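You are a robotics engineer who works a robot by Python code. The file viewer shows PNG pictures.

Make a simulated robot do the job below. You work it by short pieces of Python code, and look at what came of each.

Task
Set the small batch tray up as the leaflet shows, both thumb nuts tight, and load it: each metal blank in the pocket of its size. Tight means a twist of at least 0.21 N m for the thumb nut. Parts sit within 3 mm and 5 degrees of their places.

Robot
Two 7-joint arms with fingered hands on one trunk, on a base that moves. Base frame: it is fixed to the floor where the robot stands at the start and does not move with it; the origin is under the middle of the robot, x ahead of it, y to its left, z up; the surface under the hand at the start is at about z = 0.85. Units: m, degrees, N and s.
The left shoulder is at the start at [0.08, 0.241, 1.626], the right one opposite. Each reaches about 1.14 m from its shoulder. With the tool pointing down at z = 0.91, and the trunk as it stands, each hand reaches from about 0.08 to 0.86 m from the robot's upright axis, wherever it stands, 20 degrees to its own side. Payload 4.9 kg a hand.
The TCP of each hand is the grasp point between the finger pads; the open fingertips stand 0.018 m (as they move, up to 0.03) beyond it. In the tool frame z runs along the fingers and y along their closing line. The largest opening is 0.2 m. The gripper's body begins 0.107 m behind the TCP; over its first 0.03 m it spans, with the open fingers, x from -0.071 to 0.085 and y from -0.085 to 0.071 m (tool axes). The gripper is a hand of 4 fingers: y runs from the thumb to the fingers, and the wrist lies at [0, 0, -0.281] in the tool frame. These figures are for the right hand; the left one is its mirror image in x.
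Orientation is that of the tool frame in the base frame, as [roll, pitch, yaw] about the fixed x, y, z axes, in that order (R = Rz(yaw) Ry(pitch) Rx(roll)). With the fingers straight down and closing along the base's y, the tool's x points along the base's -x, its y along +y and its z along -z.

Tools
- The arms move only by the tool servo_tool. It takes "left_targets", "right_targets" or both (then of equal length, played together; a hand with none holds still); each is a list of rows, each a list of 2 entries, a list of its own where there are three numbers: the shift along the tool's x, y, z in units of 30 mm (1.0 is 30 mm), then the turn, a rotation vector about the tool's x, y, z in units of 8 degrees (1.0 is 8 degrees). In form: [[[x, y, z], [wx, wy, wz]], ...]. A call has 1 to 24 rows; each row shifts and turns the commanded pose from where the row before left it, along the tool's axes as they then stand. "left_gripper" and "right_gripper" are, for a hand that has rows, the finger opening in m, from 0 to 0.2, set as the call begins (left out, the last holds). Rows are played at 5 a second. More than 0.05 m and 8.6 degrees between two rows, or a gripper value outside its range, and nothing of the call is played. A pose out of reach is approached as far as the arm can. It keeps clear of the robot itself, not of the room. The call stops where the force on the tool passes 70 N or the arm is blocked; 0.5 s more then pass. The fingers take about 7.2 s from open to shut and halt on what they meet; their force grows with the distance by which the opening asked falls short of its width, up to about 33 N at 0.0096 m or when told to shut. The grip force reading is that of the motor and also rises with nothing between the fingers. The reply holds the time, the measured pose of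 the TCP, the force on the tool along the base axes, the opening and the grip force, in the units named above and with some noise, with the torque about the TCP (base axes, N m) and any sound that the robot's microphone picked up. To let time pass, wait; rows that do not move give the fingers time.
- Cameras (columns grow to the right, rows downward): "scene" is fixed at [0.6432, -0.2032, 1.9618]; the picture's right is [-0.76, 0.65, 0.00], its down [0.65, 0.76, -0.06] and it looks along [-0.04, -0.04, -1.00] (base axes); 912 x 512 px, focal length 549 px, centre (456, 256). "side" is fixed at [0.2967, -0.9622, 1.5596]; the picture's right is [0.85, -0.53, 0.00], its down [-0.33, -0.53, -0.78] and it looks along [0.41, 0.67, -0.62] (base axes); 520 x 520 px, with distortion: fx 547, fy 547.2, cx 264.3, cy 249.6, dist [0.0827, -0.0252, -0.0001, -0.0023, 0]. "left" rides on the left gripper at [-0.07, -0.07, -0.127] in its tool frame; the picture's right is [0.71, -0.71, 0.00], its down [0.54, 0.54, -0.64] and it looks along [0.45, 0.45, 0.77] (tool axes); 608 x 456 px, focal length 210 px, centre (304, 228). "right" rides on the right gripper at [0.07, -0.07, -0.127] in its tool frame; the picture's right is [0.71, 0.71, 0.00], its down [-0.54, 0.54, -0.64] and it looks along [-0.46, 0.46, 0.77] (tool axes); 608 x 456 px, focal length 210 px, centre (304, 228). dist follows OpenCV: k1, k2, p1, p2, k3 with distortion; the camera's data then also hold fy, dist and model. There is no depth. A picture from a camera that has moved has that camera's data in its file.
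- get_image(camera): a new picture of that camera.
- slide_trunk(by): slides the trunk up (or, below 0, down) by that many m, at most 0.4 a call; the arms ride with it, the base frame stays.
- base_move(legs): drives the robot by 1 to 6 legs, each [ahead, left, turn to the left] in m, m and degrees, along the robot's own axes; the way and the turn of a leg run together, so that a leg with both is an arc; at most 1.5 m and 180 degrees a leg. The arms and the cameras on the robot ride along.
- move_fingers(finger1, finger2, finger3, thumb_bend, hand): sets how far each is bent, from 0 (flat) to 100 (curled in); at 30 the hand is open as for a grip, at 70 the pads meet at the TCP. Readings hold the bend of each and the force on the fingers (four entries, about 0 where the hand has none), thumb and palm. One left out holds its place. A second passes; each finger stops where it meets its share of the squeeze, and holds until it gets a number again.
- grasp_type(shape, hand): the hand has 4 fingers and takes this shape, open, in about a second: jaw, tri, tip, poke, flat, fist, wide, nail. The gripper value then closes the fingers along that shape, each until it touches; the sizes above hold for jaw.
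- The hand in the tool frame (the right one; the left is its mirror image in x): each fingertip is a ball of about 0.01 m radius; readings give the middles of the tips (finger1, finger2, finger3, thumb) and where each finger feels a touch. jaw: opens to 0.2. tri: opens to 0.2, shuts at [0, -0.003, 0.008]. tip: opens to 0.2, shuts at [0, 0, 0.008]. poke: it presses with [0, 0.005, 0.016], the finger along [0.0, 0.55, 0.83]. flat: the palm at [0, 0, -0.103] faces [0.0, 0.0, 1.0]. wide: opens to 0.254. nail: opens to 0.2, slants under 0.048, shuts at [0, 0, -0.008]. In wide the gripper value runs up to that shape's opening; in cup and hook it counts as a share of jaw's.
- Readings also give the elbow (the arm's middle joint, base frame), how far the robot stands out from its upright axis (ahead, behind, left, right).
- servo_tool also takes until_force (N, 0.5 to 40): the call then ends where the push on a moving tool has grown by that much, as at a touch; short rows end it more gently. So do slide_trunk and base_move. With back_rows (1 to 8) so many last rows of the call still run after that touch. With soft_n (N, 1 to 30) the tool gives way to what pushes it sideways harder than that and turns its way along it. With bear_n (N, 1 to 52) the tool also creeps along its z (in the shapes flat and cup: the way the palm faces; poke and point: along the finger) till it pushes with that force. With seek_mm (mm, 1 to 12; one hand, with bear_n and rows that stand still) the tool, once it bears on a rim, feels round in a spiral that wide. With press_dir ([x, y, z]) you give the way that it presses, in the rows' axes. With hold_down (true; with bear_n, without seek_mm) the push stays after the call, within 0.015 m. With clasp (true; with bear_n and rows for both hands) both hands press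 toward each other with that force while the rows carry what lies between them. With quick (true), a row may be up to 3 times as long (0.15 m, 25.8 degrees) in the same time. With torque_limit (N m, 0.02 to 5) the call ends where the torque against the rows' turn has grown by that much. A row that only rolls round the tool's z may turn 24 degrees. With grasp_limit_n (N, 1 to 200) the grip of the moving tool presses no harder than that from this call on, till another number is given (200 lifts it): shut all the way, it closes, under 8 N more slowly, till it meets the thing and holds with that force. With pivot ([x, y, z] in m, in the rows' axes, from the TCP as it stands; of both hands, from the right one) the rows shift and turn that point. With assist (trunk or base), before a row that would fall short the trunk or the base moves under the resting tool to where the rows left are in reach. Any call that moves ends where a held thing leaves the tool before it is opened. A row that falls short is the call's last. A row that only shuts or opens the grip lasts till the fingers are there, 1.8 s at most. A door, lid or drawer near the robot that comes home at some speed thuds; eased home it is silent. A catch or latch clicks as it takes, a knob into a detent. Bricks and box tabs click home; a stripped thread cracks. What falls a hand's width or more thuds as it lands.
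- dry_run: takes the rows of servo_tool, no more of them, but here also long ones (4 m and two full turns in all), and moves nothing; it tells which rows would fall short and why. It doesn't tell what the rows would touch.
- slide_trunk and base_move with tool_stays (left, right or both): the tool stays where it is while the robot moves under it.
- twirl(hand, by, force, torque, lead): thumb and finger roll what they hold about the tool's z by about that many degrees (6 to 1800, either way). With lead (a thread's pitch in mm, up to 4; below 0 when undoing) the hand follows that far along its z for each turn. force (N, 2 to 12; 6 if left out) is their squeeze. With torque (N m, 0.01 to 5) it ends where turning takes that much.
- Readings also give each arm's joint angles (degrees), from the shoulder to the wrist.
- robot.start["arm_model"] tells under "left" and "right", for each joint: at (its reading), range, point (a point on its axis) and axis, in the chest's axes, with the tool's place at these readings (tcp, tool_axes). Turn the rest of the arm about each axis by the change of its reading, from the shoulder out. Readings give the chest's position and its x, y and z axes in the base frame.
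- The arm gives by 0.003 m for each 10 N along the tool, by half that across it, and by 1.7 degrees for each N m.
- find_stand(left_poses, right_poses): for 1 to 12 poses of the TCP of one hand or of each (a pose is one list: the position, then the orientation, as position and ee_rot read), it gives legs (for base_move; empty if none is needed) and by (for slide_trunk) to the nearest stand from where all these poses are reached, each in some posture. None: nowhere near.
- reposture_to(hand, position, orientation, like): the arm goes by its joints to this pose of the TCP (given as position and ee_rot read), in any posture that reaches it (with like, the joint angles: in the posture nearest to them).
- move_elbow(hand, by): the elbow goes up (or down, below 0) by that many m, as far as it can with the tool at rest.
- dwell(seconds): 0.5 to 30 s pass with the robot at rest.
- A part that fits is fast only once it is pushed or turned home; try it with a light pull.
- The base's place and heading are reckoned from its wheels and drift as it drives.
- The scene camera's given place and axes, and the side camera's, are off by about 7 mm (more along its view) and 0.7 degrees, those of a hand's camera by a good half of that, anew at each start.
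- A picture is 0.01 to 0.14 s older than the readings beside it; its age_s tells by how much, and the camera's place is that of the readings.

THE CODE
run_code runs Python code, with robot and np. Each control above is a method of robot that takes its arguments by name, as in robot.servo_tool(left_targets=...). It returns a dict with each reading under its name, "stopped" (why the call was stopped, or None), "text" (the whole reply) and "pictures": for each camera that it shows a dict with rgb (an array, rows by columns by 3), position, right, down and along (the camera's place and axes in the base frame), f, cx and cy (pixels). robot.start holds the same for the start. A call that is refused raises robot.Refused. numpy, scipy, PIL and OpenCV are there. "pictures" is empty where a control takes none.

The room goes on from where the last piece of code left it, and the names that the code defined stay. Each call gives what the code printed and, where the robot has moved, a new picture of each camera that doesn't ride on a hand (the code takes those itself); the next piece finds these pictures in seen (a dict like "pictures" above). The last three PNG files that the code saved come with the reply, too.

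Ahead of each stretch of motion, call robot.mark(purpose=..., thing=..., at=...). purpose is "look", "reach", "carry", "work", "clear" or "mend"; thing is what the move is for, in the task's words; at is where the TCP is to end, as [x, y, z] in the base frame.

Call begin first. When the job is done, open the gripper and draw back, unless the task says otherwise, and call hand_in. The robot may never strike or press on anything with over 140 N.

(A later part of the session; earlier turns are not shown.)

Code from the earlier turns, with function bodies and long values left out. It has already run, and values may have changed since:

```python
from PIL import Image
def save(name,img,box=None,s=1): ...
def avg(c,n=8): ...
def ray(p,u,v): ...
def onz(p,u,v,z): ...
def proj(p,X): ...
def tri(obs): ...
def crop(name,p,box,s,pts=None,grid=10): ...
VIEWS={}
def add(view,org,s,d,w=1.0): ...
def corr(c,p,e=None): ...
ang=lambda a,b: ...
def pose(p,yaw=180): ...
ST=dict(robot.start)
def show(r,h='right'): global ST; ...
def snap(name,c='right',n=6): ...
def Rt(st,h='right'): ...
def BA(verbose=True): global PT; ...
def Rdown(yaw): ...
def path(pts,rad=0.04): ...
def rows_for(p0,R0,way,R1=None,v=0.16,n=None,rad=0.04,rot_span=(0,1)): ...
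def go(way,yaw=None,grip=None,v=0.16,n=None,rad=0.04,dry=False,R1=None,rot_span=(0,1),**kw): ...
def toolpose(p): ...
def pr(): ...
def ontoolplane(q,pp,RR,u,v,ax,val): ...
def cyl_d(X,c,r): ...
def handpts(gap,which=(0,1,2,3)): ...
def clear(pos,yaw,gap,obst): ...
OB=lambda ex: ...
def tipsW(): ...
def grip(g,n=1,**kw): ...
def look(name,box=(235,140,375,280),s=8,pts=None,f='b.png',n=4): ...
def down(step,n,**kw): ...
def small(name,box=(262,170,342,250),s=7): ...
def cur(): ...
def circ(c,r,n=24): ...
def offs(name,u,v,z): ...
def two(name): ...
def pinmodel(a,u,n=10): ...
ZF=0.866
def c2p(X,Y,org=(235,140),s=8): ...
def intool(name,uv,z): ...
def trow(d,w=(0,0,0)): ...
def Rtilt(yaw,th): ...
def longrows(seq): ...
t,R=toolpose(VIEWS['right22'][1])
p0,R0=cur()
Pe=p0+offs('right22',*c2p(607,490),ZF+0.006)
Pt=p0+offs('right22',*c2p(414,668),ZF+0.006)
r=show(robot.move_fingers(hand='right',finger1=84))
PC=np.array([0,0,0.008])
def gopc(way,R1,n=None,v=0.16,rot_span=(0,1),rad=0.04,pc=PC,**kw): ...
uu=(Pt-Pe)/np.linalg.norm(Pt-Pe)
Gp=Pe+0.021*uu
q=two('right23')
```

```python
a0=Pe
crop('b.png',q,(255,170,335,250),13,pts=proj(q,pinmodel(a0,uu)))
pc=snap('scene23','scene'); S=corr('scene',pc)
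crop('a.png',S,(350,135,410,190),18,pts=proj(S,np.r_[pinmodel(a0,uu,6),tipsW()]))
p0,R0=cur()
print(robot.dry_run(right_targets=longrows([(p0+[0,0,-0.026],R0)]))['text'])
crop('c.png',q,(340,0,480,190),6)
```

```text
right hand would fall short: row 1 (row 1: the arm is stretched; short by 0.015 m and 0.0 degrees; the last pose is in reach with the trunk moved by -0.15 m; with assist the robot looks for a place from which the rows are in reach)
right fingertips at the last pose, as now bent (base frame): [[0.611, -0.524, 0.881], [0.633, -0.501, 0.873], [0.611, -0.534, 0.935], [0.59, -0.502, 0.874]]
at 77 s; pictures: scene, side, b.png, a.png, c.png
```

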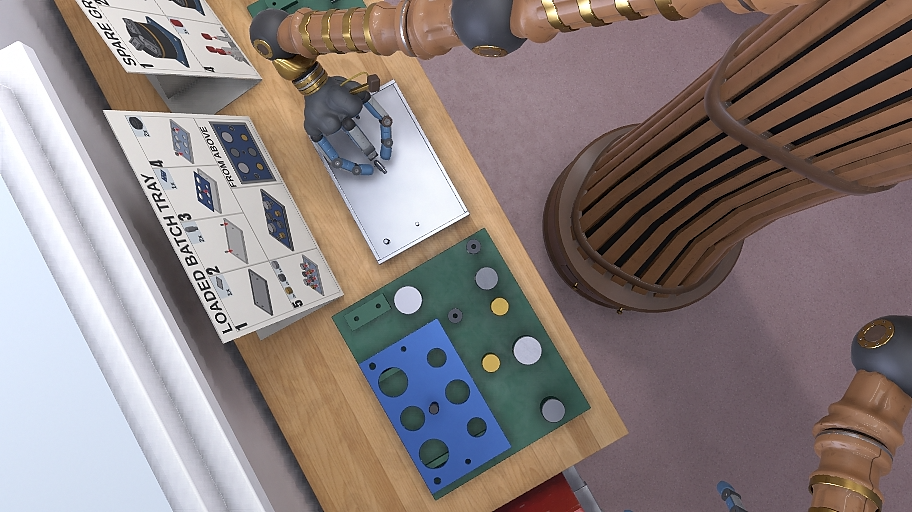

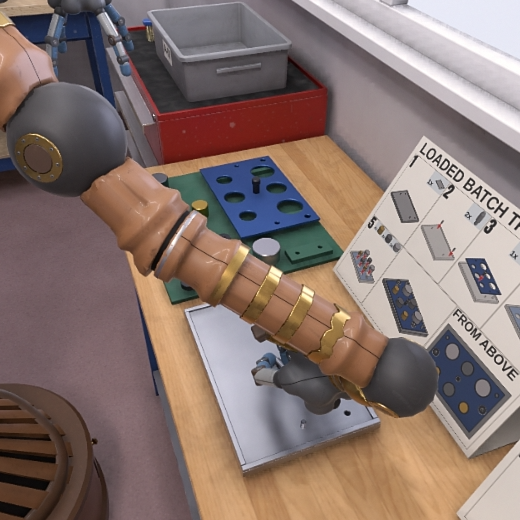

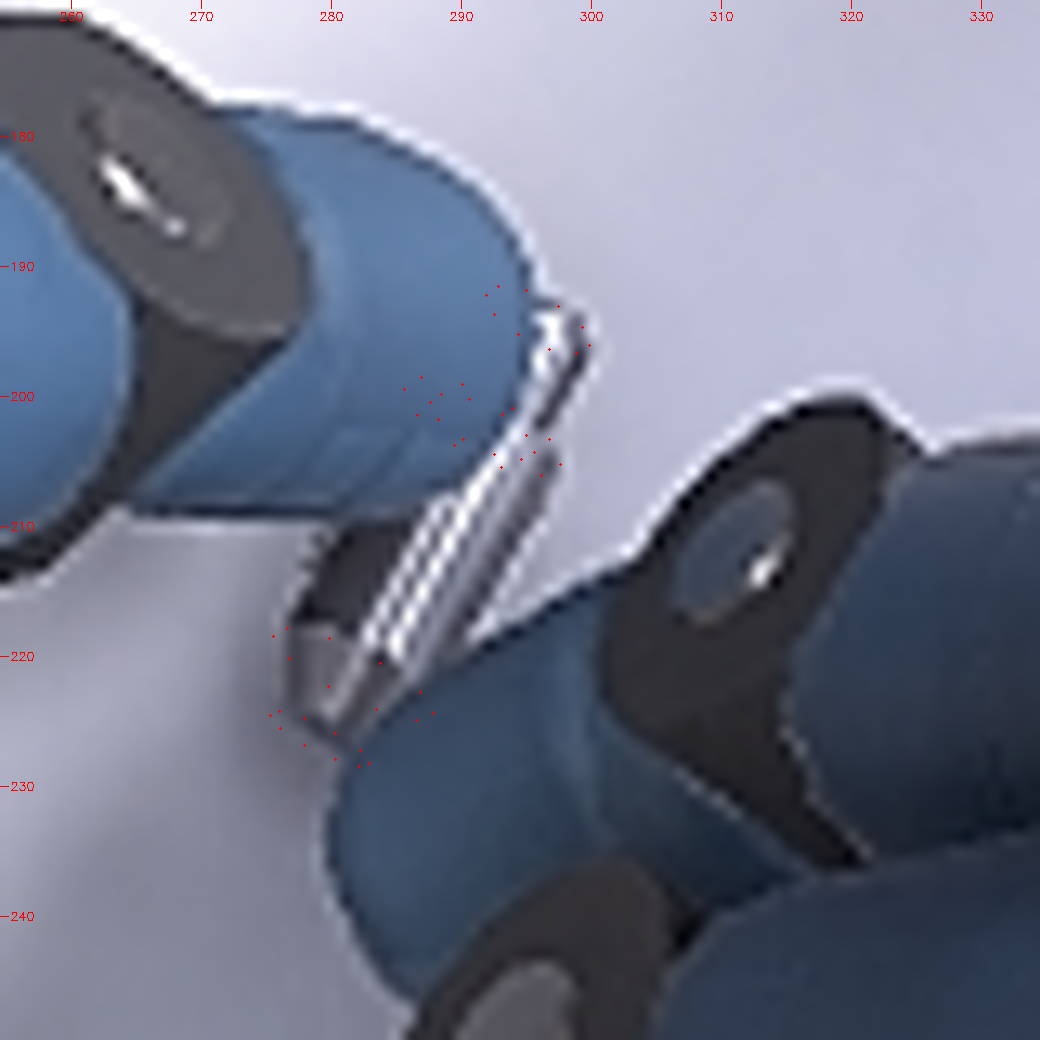

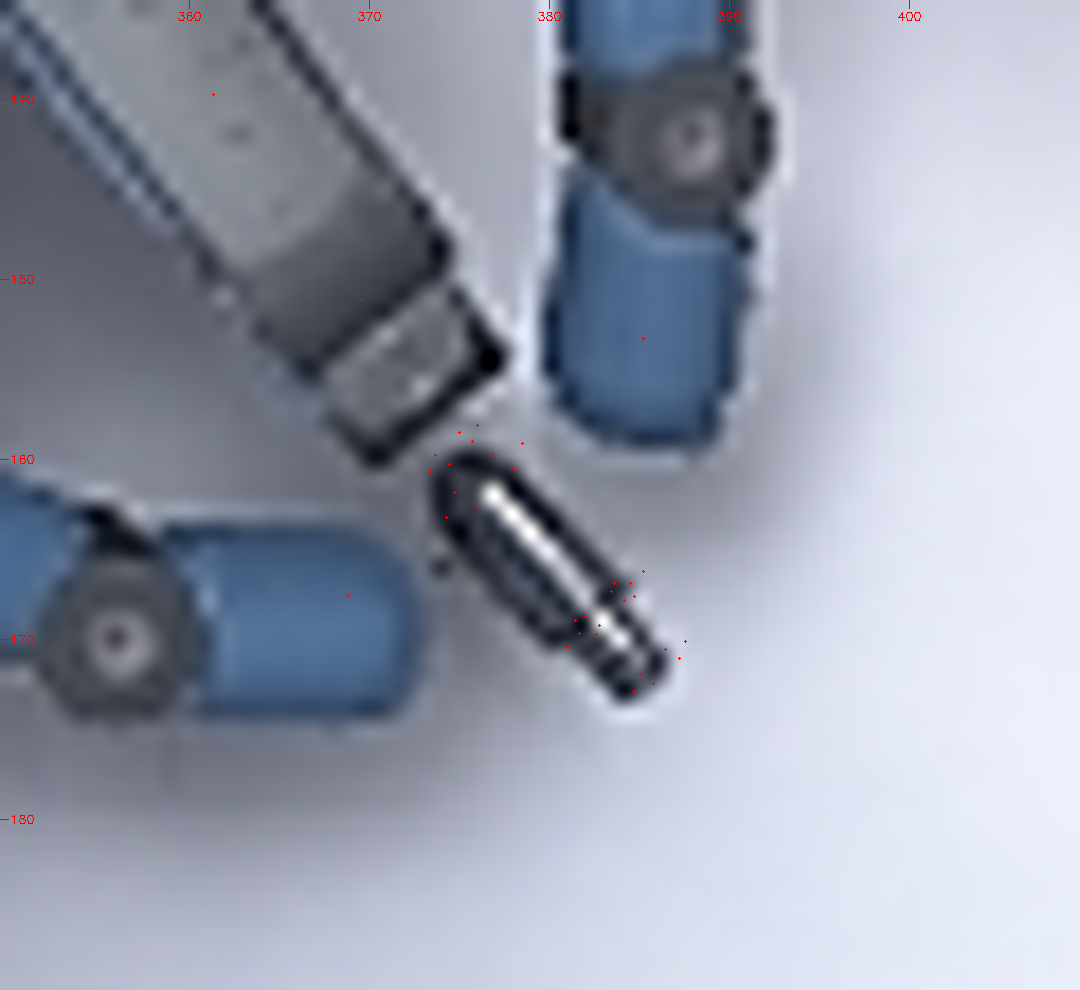

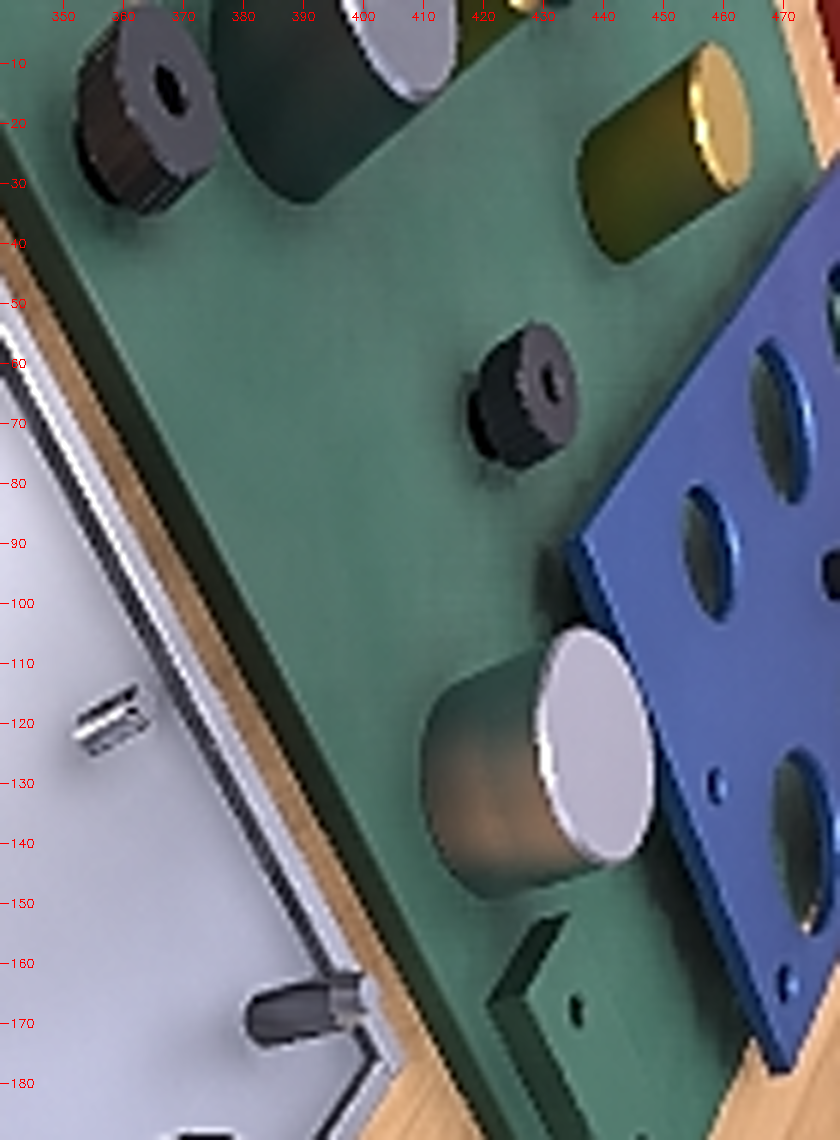

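```python
r=show(robot.slide_trunk(by=-0.045,tool_stays='right')); pr(); print(r['right_bend'],r['left_position'])
p0,R0=cur()
print(robot.dry_run(right_targets=longrows([(p0+[0,0,-0.028],R0)]))['text'])
q=look('right24',box=(255,170,335,250),s=13,pts=pinmodel(a0,uu))
```

```text
t 78.1 stop None | pos [0.6116, -0.5071, 0.9053] [179.8, -49.9, 90.3] F [0.9, 0.0, 0.5] T [-0.01, -0.02, -0.01] gap 0.0187 grip 0.1
   tips [[-0.0136, -0.0006, -0.0152], [-0.0005, 0.0217, 0.0082], [0.0263, 0.0, -0.0561], [0.0004, -0.021, 0.0067]] ff [0.0, 0.1, 0.0, 0.0, 0.0, 0.0] q [81.0, 32.7, -13.9, 44.4, 40.9, -114.4, -46.4]
tool [ 0.6121 -0.5078  0.9055] [179.72 -49.92  90.33]
[82.0, 65.0, 100.0, 68.0] [0.6358, 0.3421, 1.0477]
every row is in reach
right fingertips at the last pose, as now bent (base frame): [[0.611, -0.528, 0.877], [0.633, -0.501, 0.872], [0.611, -0.535, 0.933], [0.59, -0.502, 0.872]]
at 78 s; pictures: scene, side, b.png
```

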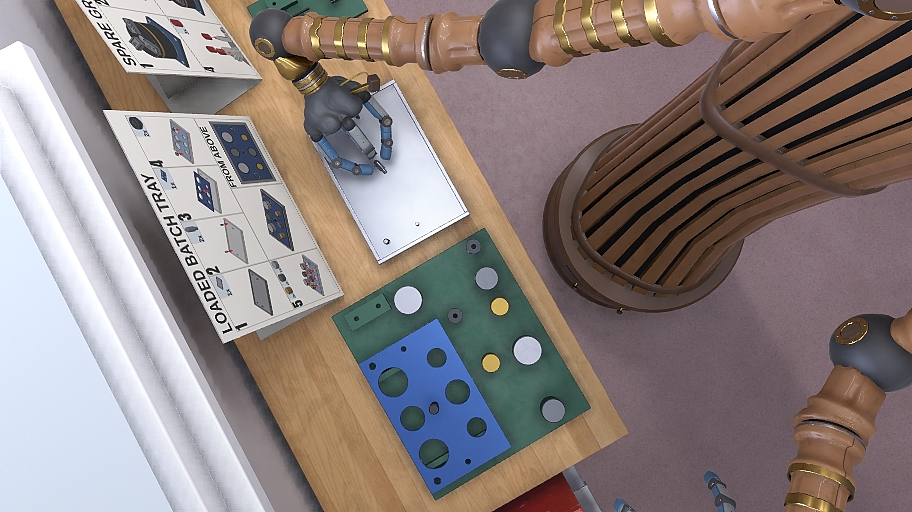

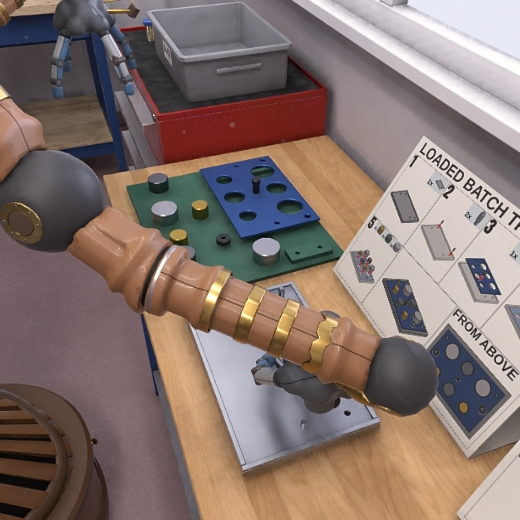

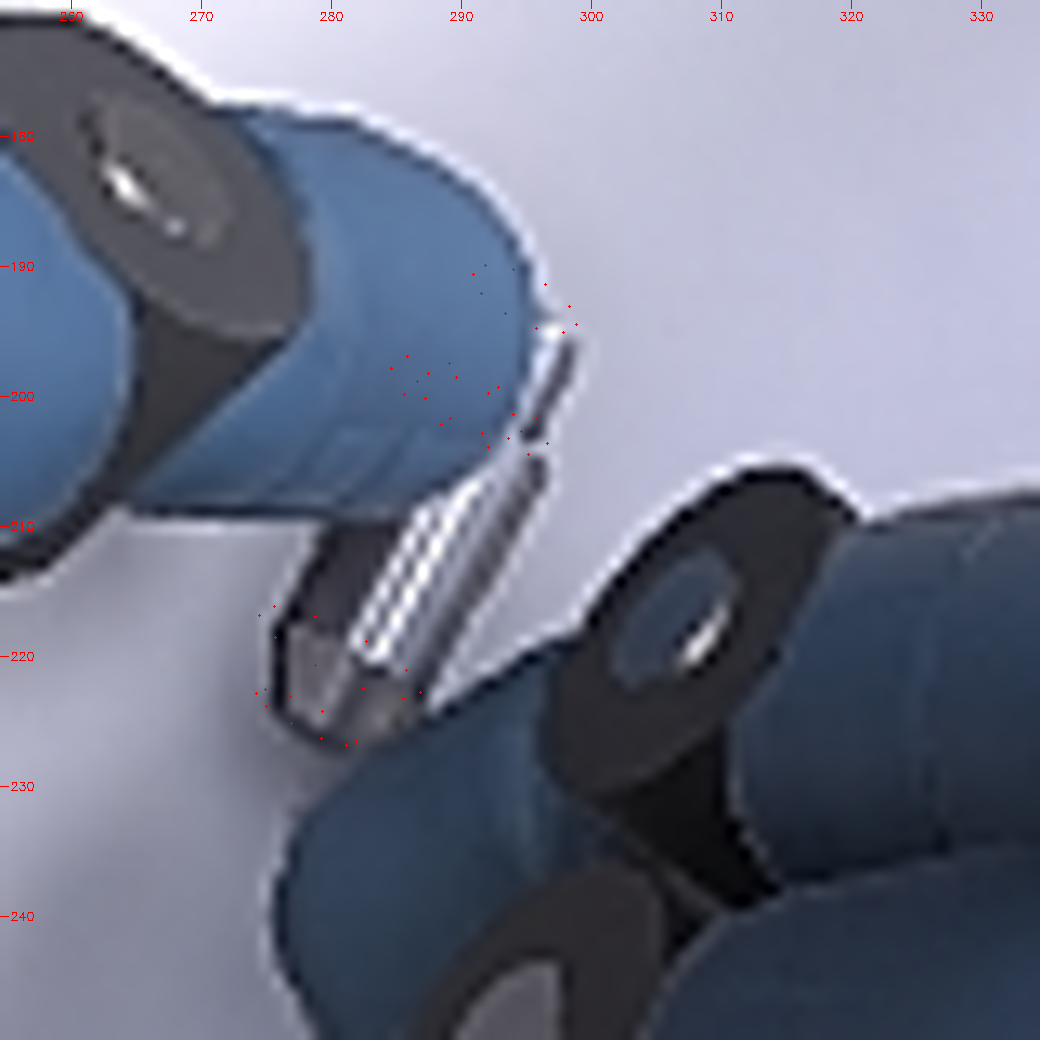

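```python
Gp=Pe+0.020*uu+[0.0004,0,0]
gopc([[Gp[0],Gp[1],ZF+0.015]],Rtilt(91.5,50),n=6,grasp_limit_n=5); pr()
r=down(0.0007,9,until_force=2.0); pr(); print(r.get('right_touch'),r['right_bend']); print(tipsW())
q=look('right25',box=(255,170,335,250),s=13,pts=pinmodel(a0,uu))
pc=snap('scene25','scene'); S=corr('scene',pc)
crop('a.png',S,(350,135,410,190),18,pts=proj(S,np.r_[tipsW()]))
```

```text
t 80.0 stop None | pos [0.6124, -0.5054, 0.8865] [-179.9, -50.3, 91.5] F [0.1, 0.7, 0.0] T [0.0, -0.03, 0.01] gap 0.0153 grip 0.0
   tips [[-0.0129, 0.0002, -0.0177], [-0.0005, 0.0217, 0.0082], [0.0263, 0.0, -0.0561], [0.0002, -0.0173, 0.0038]] ff [0.1, 0.0, 0.0, 0.0, 0.0, 0.0] q [79.5, 35.9, -14.6, 35.6, 40.4, -110.6, -50.4]
tool [ 0.6132 -0.5067  0.8867] [-179.9   -50.33   91.51]
t 82.4 stop stopped in row 9 (right hand): the force on the tool changed by as much as was asked; the commanded pose now lies on the row's line, as far along as the tool got | pos [0.6127, -0.5056, 0.8825] [-180.0, -50.3, 91.6] F [-0.9, 0.5, 1.6] T [0.03, -0.07, 0.02] gap 0.0175 grip 0.9
   tips [[-0.0129, 0.0002, -0.0177], [0.0012, 0.0219, 0.008], [0.0263, 0.0, -0.0561], [-0.0002, -0.0204, 0.0042]] ff [0.0, 2.3, 0.0, 0.0, 0.0, 0.0] q [79.4, 36.3, -14.5, 34.3, 40.3, -109.9, -51.0]
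tool [ 0.6126 -0.5062  0.8819] [-180.    -50.31   91.63]
[None, [-0.0049, 0.0199, 0.0194], None, None] [83.0, 65.0, 100.0, 70.0]
[[ 0.6134 -0.528   0.8832]
 [ 0.6343 -0.4986  0.8777]
 [ 0.6134 -0.5325  0.9379]
 [ 0.5921 -0.5036  0.879 ]]
at 82 s; pictures: scene, side, b.png, a.png
```

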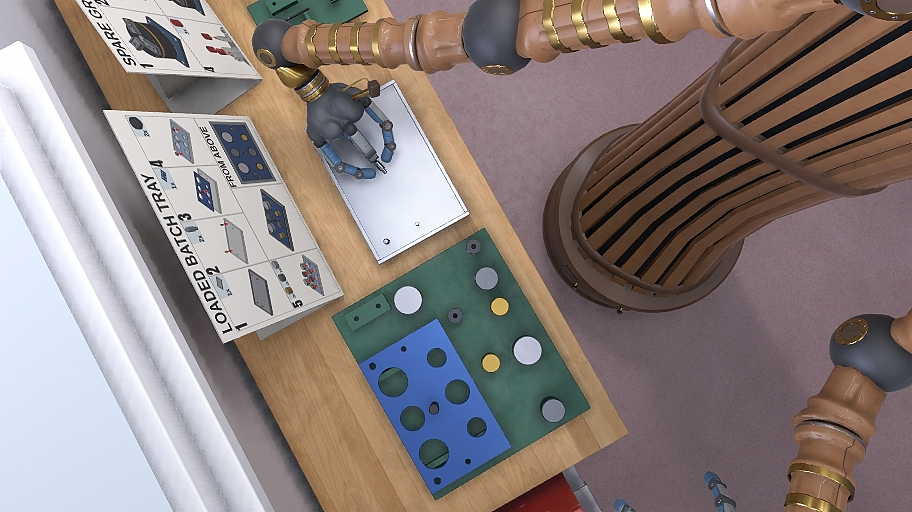

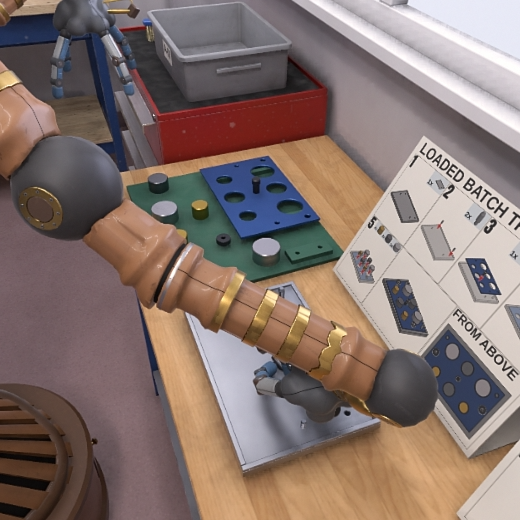

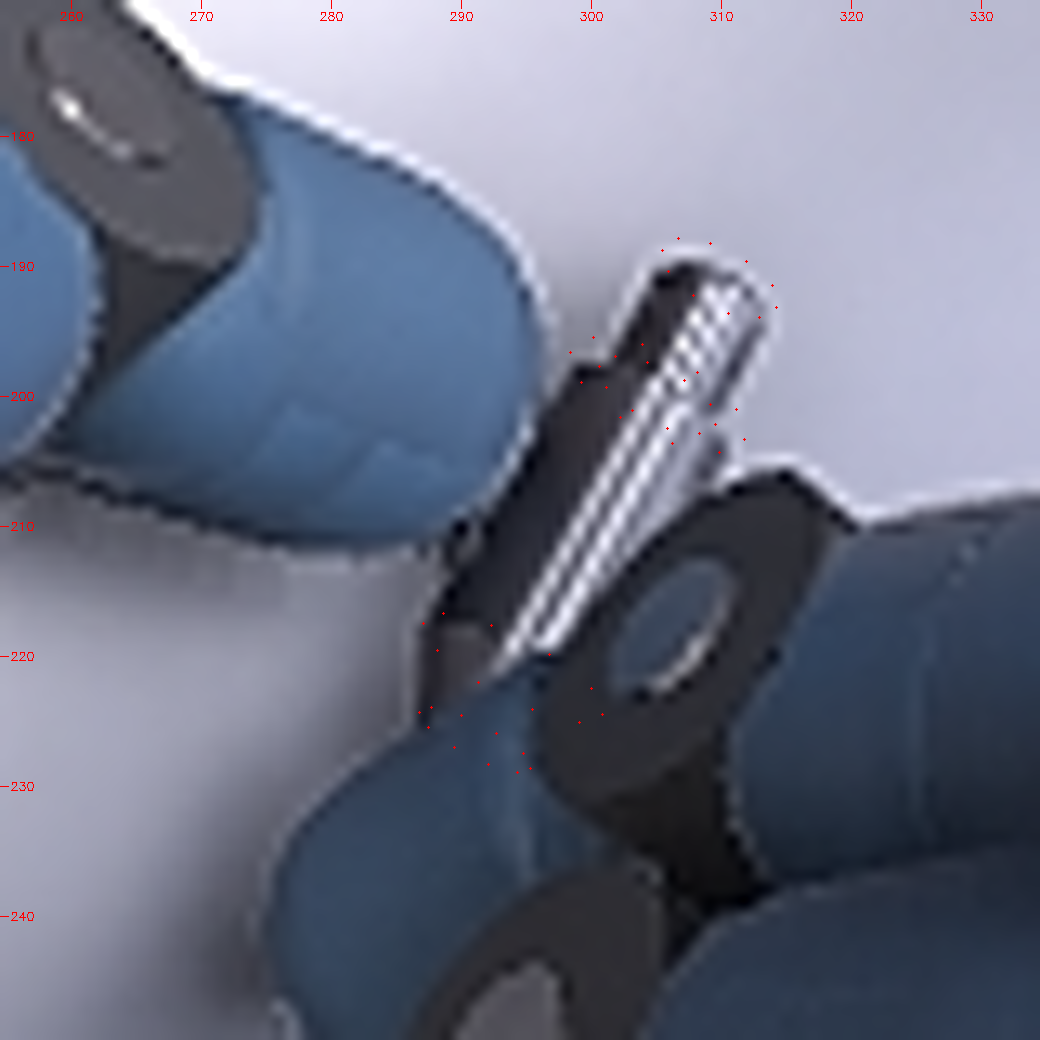

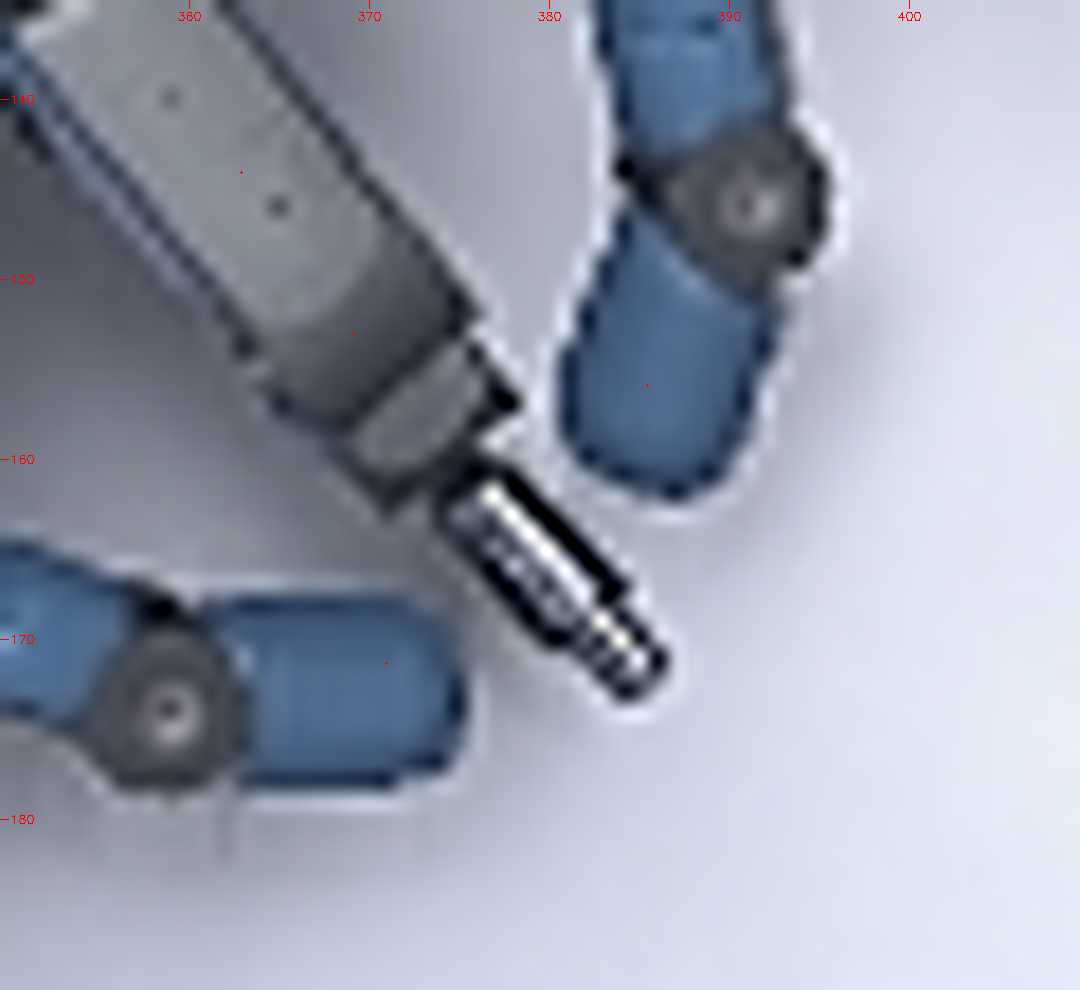

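```python
r=down(-0.0009,1)
r=show(robot.move_fingers(hand='right',finger1=82.5,finger2=67,thumb_bend=66.5)); print(r['right_bend'],r.get('right_touch')); print(tipsW())
def both(name):
    q=look('right'+name,box=(255,170,335,250),s=13)
    pc=snap('scene'+name,'scene',3); S=corr('scene',pc); c=proj(S,cur()[0])[0].astype(int)
    crop('a.png',S,(c[0]-30,c[1]-25,c[0]+30,c[1]+30),18,pts=proj(S,np.r_[tipsW()])); return q
q=both('26')
```

```text
t 83.1 stop None | pos [0.6123, -0.5062, 0.8833] [-180.0, -50.3, 91.6] F [0.0, -0.7, 2.8] T [0.02, -0.06, -0.03] gap 0.0162 grip 1.2
   tips [[-0.0129, 0.0002, -0.0177], [-0.0001, 0.0224, 0.0081], [0.0263, 0.0, -0.0561], [-0.0002, -0.0197, 0.003]] ff [0.1, 2.4, 0.1, 0.0, 0.1, 0.0] q [79.4, 36.1, -14.5, 34.9, 40.3, -110.1, -50.8]
t 84.4 stop None | pos [0.6121, -0.506, 0.883] [-180.0, -50.3, 91.6] F [0.6, -0.2, 2.6] T [0.03, -0.04, 0.01] gap 0.0056 grip 0.4
   tips [[-0.0126, 0.0004, -0.0139], [0.0001, 0.0217, 0.0074], [0.0263, 0.0, -0.0561], [-0.0007, -0.0124, -0.0017]] ff [0.0, 1.7, 0.0, 0.0, 0.0, 0.0] q [79.4, 36.1, -14.5, 34.9, 40.3, -110.1, -50.8]
[81.0, 65.0, 100.0, 66.0] [None, [-0.0045, 0.02, 0.0194], None, None]
[[ 0.6125 -0.5249  0.8824]
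 [ 0.6331 -0.4998  0.8785]
 [ 0.6123 -0.5325  0.9393]
 [ 0.5992 -0.5083  0.8837]]
at 84 s; pictures: scene, side, b.png, a.png
```

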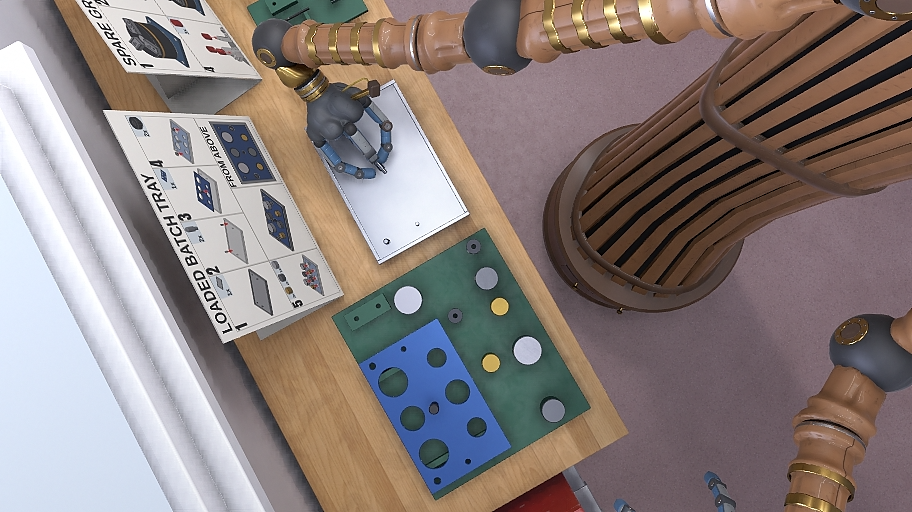

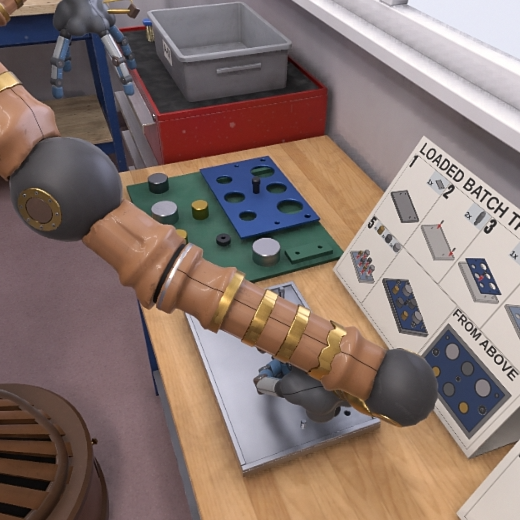

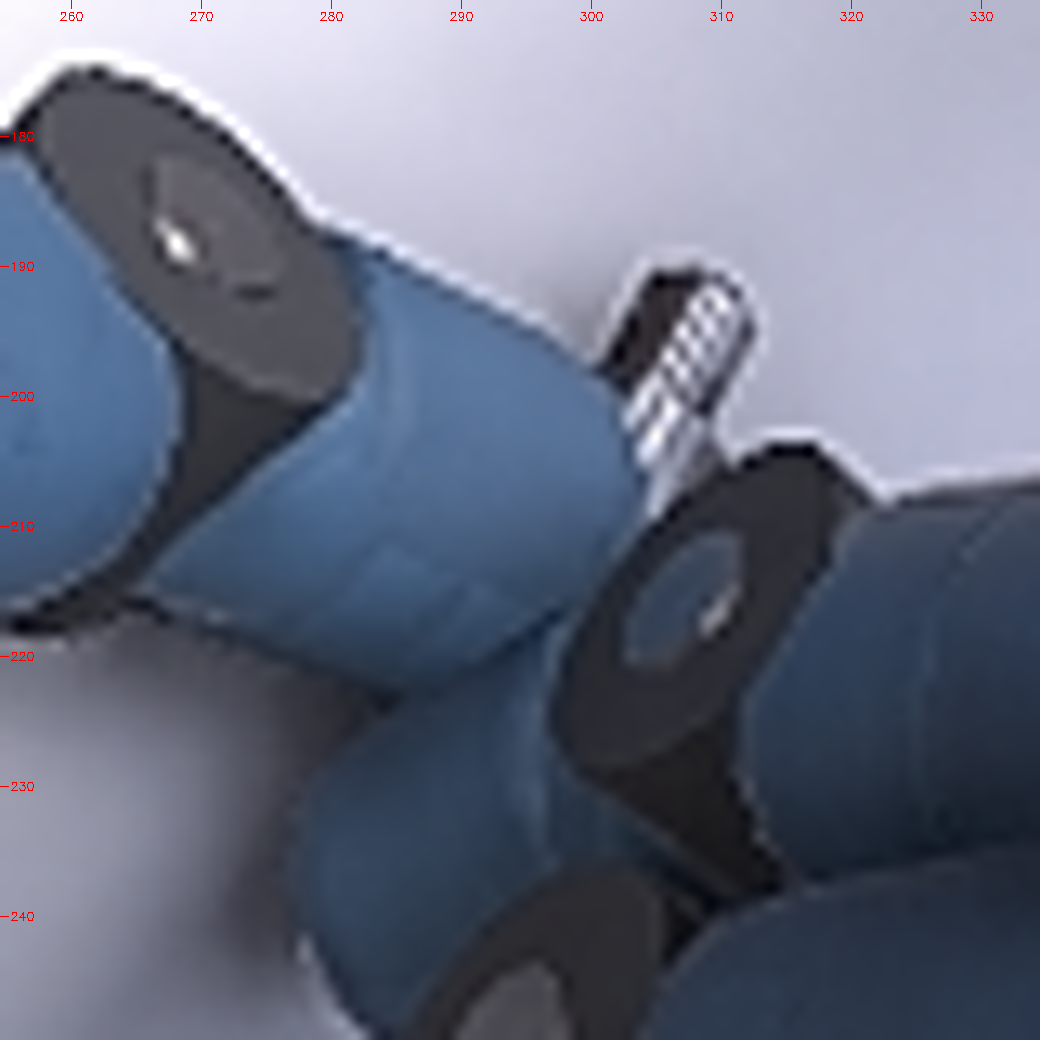

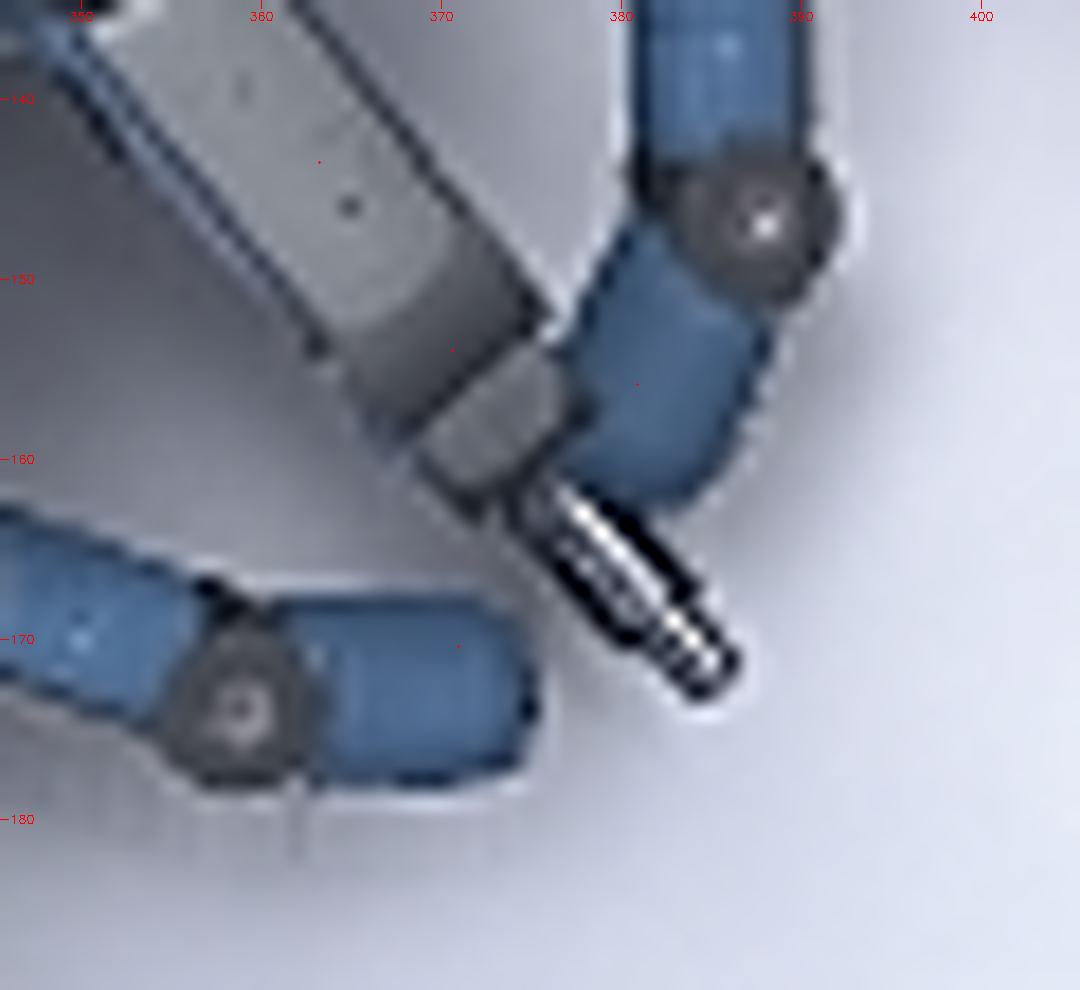

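```python
r=down(-0.0018,1)
r=show(robot.move_fingers(hand='right',finger2=67,thumb_bend=65.5)); print(r['right_bend'],r.get('right_touch')); print(tipsW())
r=show(robot.dwell(seconds=1.0)); print(r['right_bend'],r.get('right_touch')); print(tipsW())
q=both('27')
```

```text
t 85.2 stop None | pos [0.6119, -0.5049, 0.8839] [-179.9, -50.3, 91.5] F [-0.6, -0.7, 0.3] T [-0.02, 0.01, -0.06] gap 0.0061 grip 0.0
   tips [[-0.0126, 0.0004, -0.0139], [-0.0015, 0.0218, 0.0077], [0.0263, 0.0, -0.0561], [-0.0007, -0.0124, -0.0017]] ff [0.0, 0.0, 0.1, 0.0, 0.1, 0.1] q [79.6, 35.8, -14.5, 35.6, 40.2, -110.5, -50.5]
t 86.5 stop None | pos [0.6119, -0.5046, 0.8841] [-179.9, -50.3, 91.5] F [0.1, 0.1, -1.1] T [0.03, 0.03, 0.01] gap 0.0084 grip 0.1
   tips [[-0.0126, 0.0001, -0.0129], [-0.0001, 0.0178, 0.0089], [0.0263, 0.0, -0.0561], [0.0004, -0.0152, 0.0]] ff [0.0, 0.0, 0.1, 0.0, 0.0, 0.1] q [79.6, 35.8, -14.5, 35.7, 40.2, -110.5, -50.5]
[81.0, 67.0, 100.0, 66.0] None
[[ 0.6118 -0.5235  0.8825]
 [ 0.6288 -0.4982  0.8782]
 [ 0.6121 -0.5319  0.94  ]
 [ 0.596  -0.5057  0.8843]]
t 87.5 stop None | pos [0.6118, -0.5046, 0.884] [-179.9, -50.3, 91.5] F [-0.1, -0.1, -0.1] T [-0.01, 0.01, 0.01] gap 0.007 grip 0.0
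   tips [[-0.0126, 0.0001, -0.0129], [-0.0001, 0.0178, 0.0089], [0.0263, 0.0, -0.0561], [0.0002, -0.014, -0.0013]] ff [0.1, 0.0, 0.0, 0.0, 0.0, 0.1] q [79.6, 35.8, -14.5, 35.7, 40.2, -110.5, -50.5]
[81.0, 67.0, 100.0, 68.0] None
[[ 0.6117 -0.5235  0.8825]
 [ 0.6287 -0.4982  0.8781]
 [ 0.612  -0.5319  0.94  ]
 [ 0.5972 -0.5068  0.8849]]
at 88 s; pictures: scene, side, b.png, a.png
```

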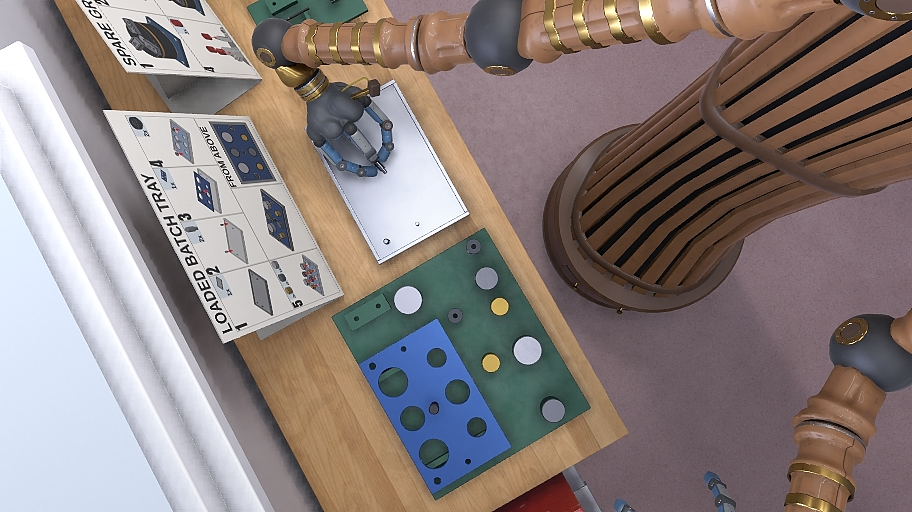

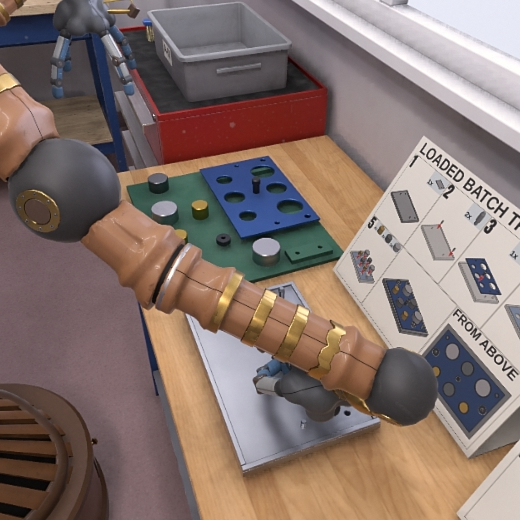

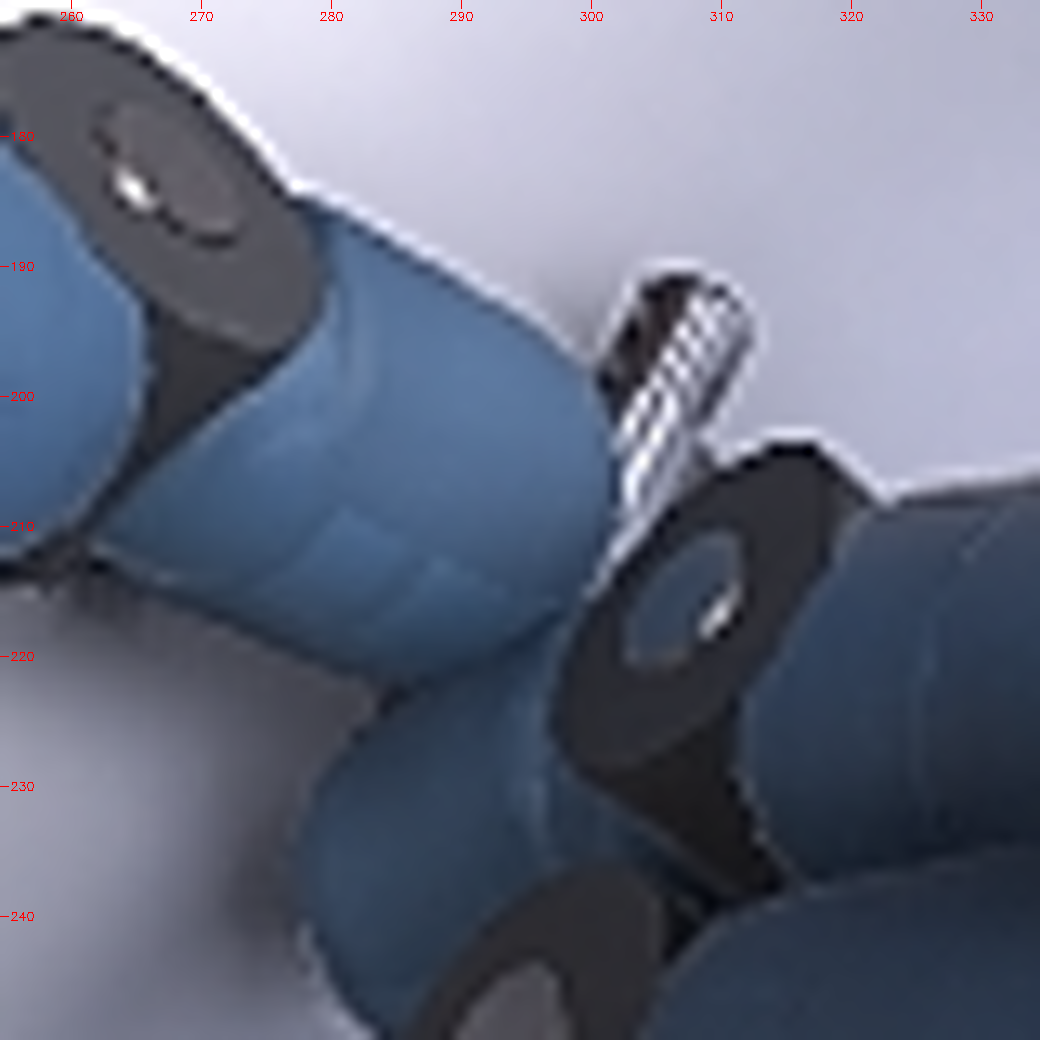

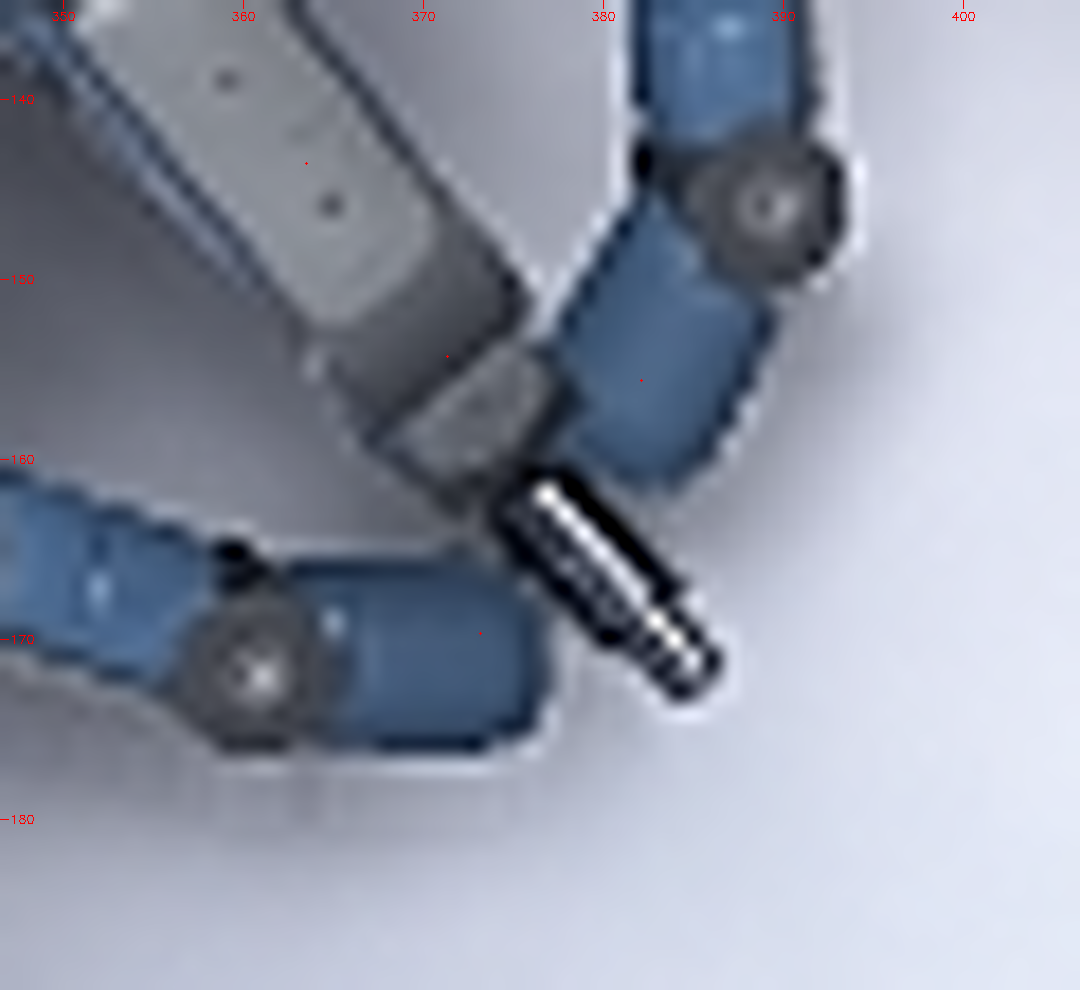

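```python
ims=[crop(None,VIEWS[n][1],(160,150,380,290),3,grid=20) for n in ['right22','right23','right24','right25','right26','right27']]
Image.fromarray(np.vstack([np.hstack(ims[0:2]),np.hstack(ims[2:4]),np.hstack(ims[4:6])])).save('a.png')
print(ST['text'])
```

```text
time_s: 87.5
left_position: [0.6338, 0.3426, 1.0489]
left_ee_rot: [179.9, -0.1, -158.6]
left_ft_force: [0.4, -0.3, 0.4]
left_mean force: [0.04, 0.0, 0.01]
left_ft_torque: [0.0, 0.01, -0.03]
left_finger_gap: 0.1999
left_grasp_force: 0.0
left_shape: jaw
left_bend: [30.0, 30.0, 30.0, 30.0]
left_finger forces: [0.0, 0.1, 0.1, 0.0, 0.0, 0.0]
left_fingertips: [[-0.1102, 0.0002, 0.008], [0.0, 0.1099, 0.0075], [0.1097, -0.0004, 0.0078], [0.0001, -0.1101, 0.0082]]
left_joint angles: [-30.7, 24.7, 23.1, 92.7, -10.4, -115.3, 95.1]
left_elbow: [0.2531, 0.2436, 1.1901]
right_position: [0.6118, -0.5046, 0.884]
right_ee_rot: [-179.9, -50.3, 91.5]
right_ft_force: [-0.1, -0.1, -0.1]
right_mean force: [0.09, -0.05, 0.01]
right_ft_torque: [-0.01, 0.01, 0.01]
right_finger_gap: 0.007
right_grasp_force: 0.0
right_shape: fingers
right_bend: [81.0, 67.0, 100.0, 68.0]
right_finger forces: [0.1, 0.0, 0.0, 0.0, 0.0, 0.1]
right_fingertips: [[-0.0126, 0.0001, -0.0129], [-0.0001, 0.0178, 0.0089], [0.0263, 0.0, -0.0561], [0.0002, -0.014, -0.0013]]
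right_joint angles: [79.6, 35.8, -14.5, 35.7, 40.2, -110.5, -50.5]
right_elbow: [0.3744, -0.4317, 1.2397]
trunk travel left (down, up): [-0.599, 0.241]
robot x, y, heading: [0.046, 0.0071, 21.5]
stands out: [0.791, 0.3, 0.344, 0.947]
chest position: [0.0521, 0.006, 1.5804]
chest axes: [[0.9307, 0.3658, -0.0031], [-0.3658, 0.9307, 0.0027], [0.0038, -0.0014, 1.0]]
at 88 s; pictures: a.png
```

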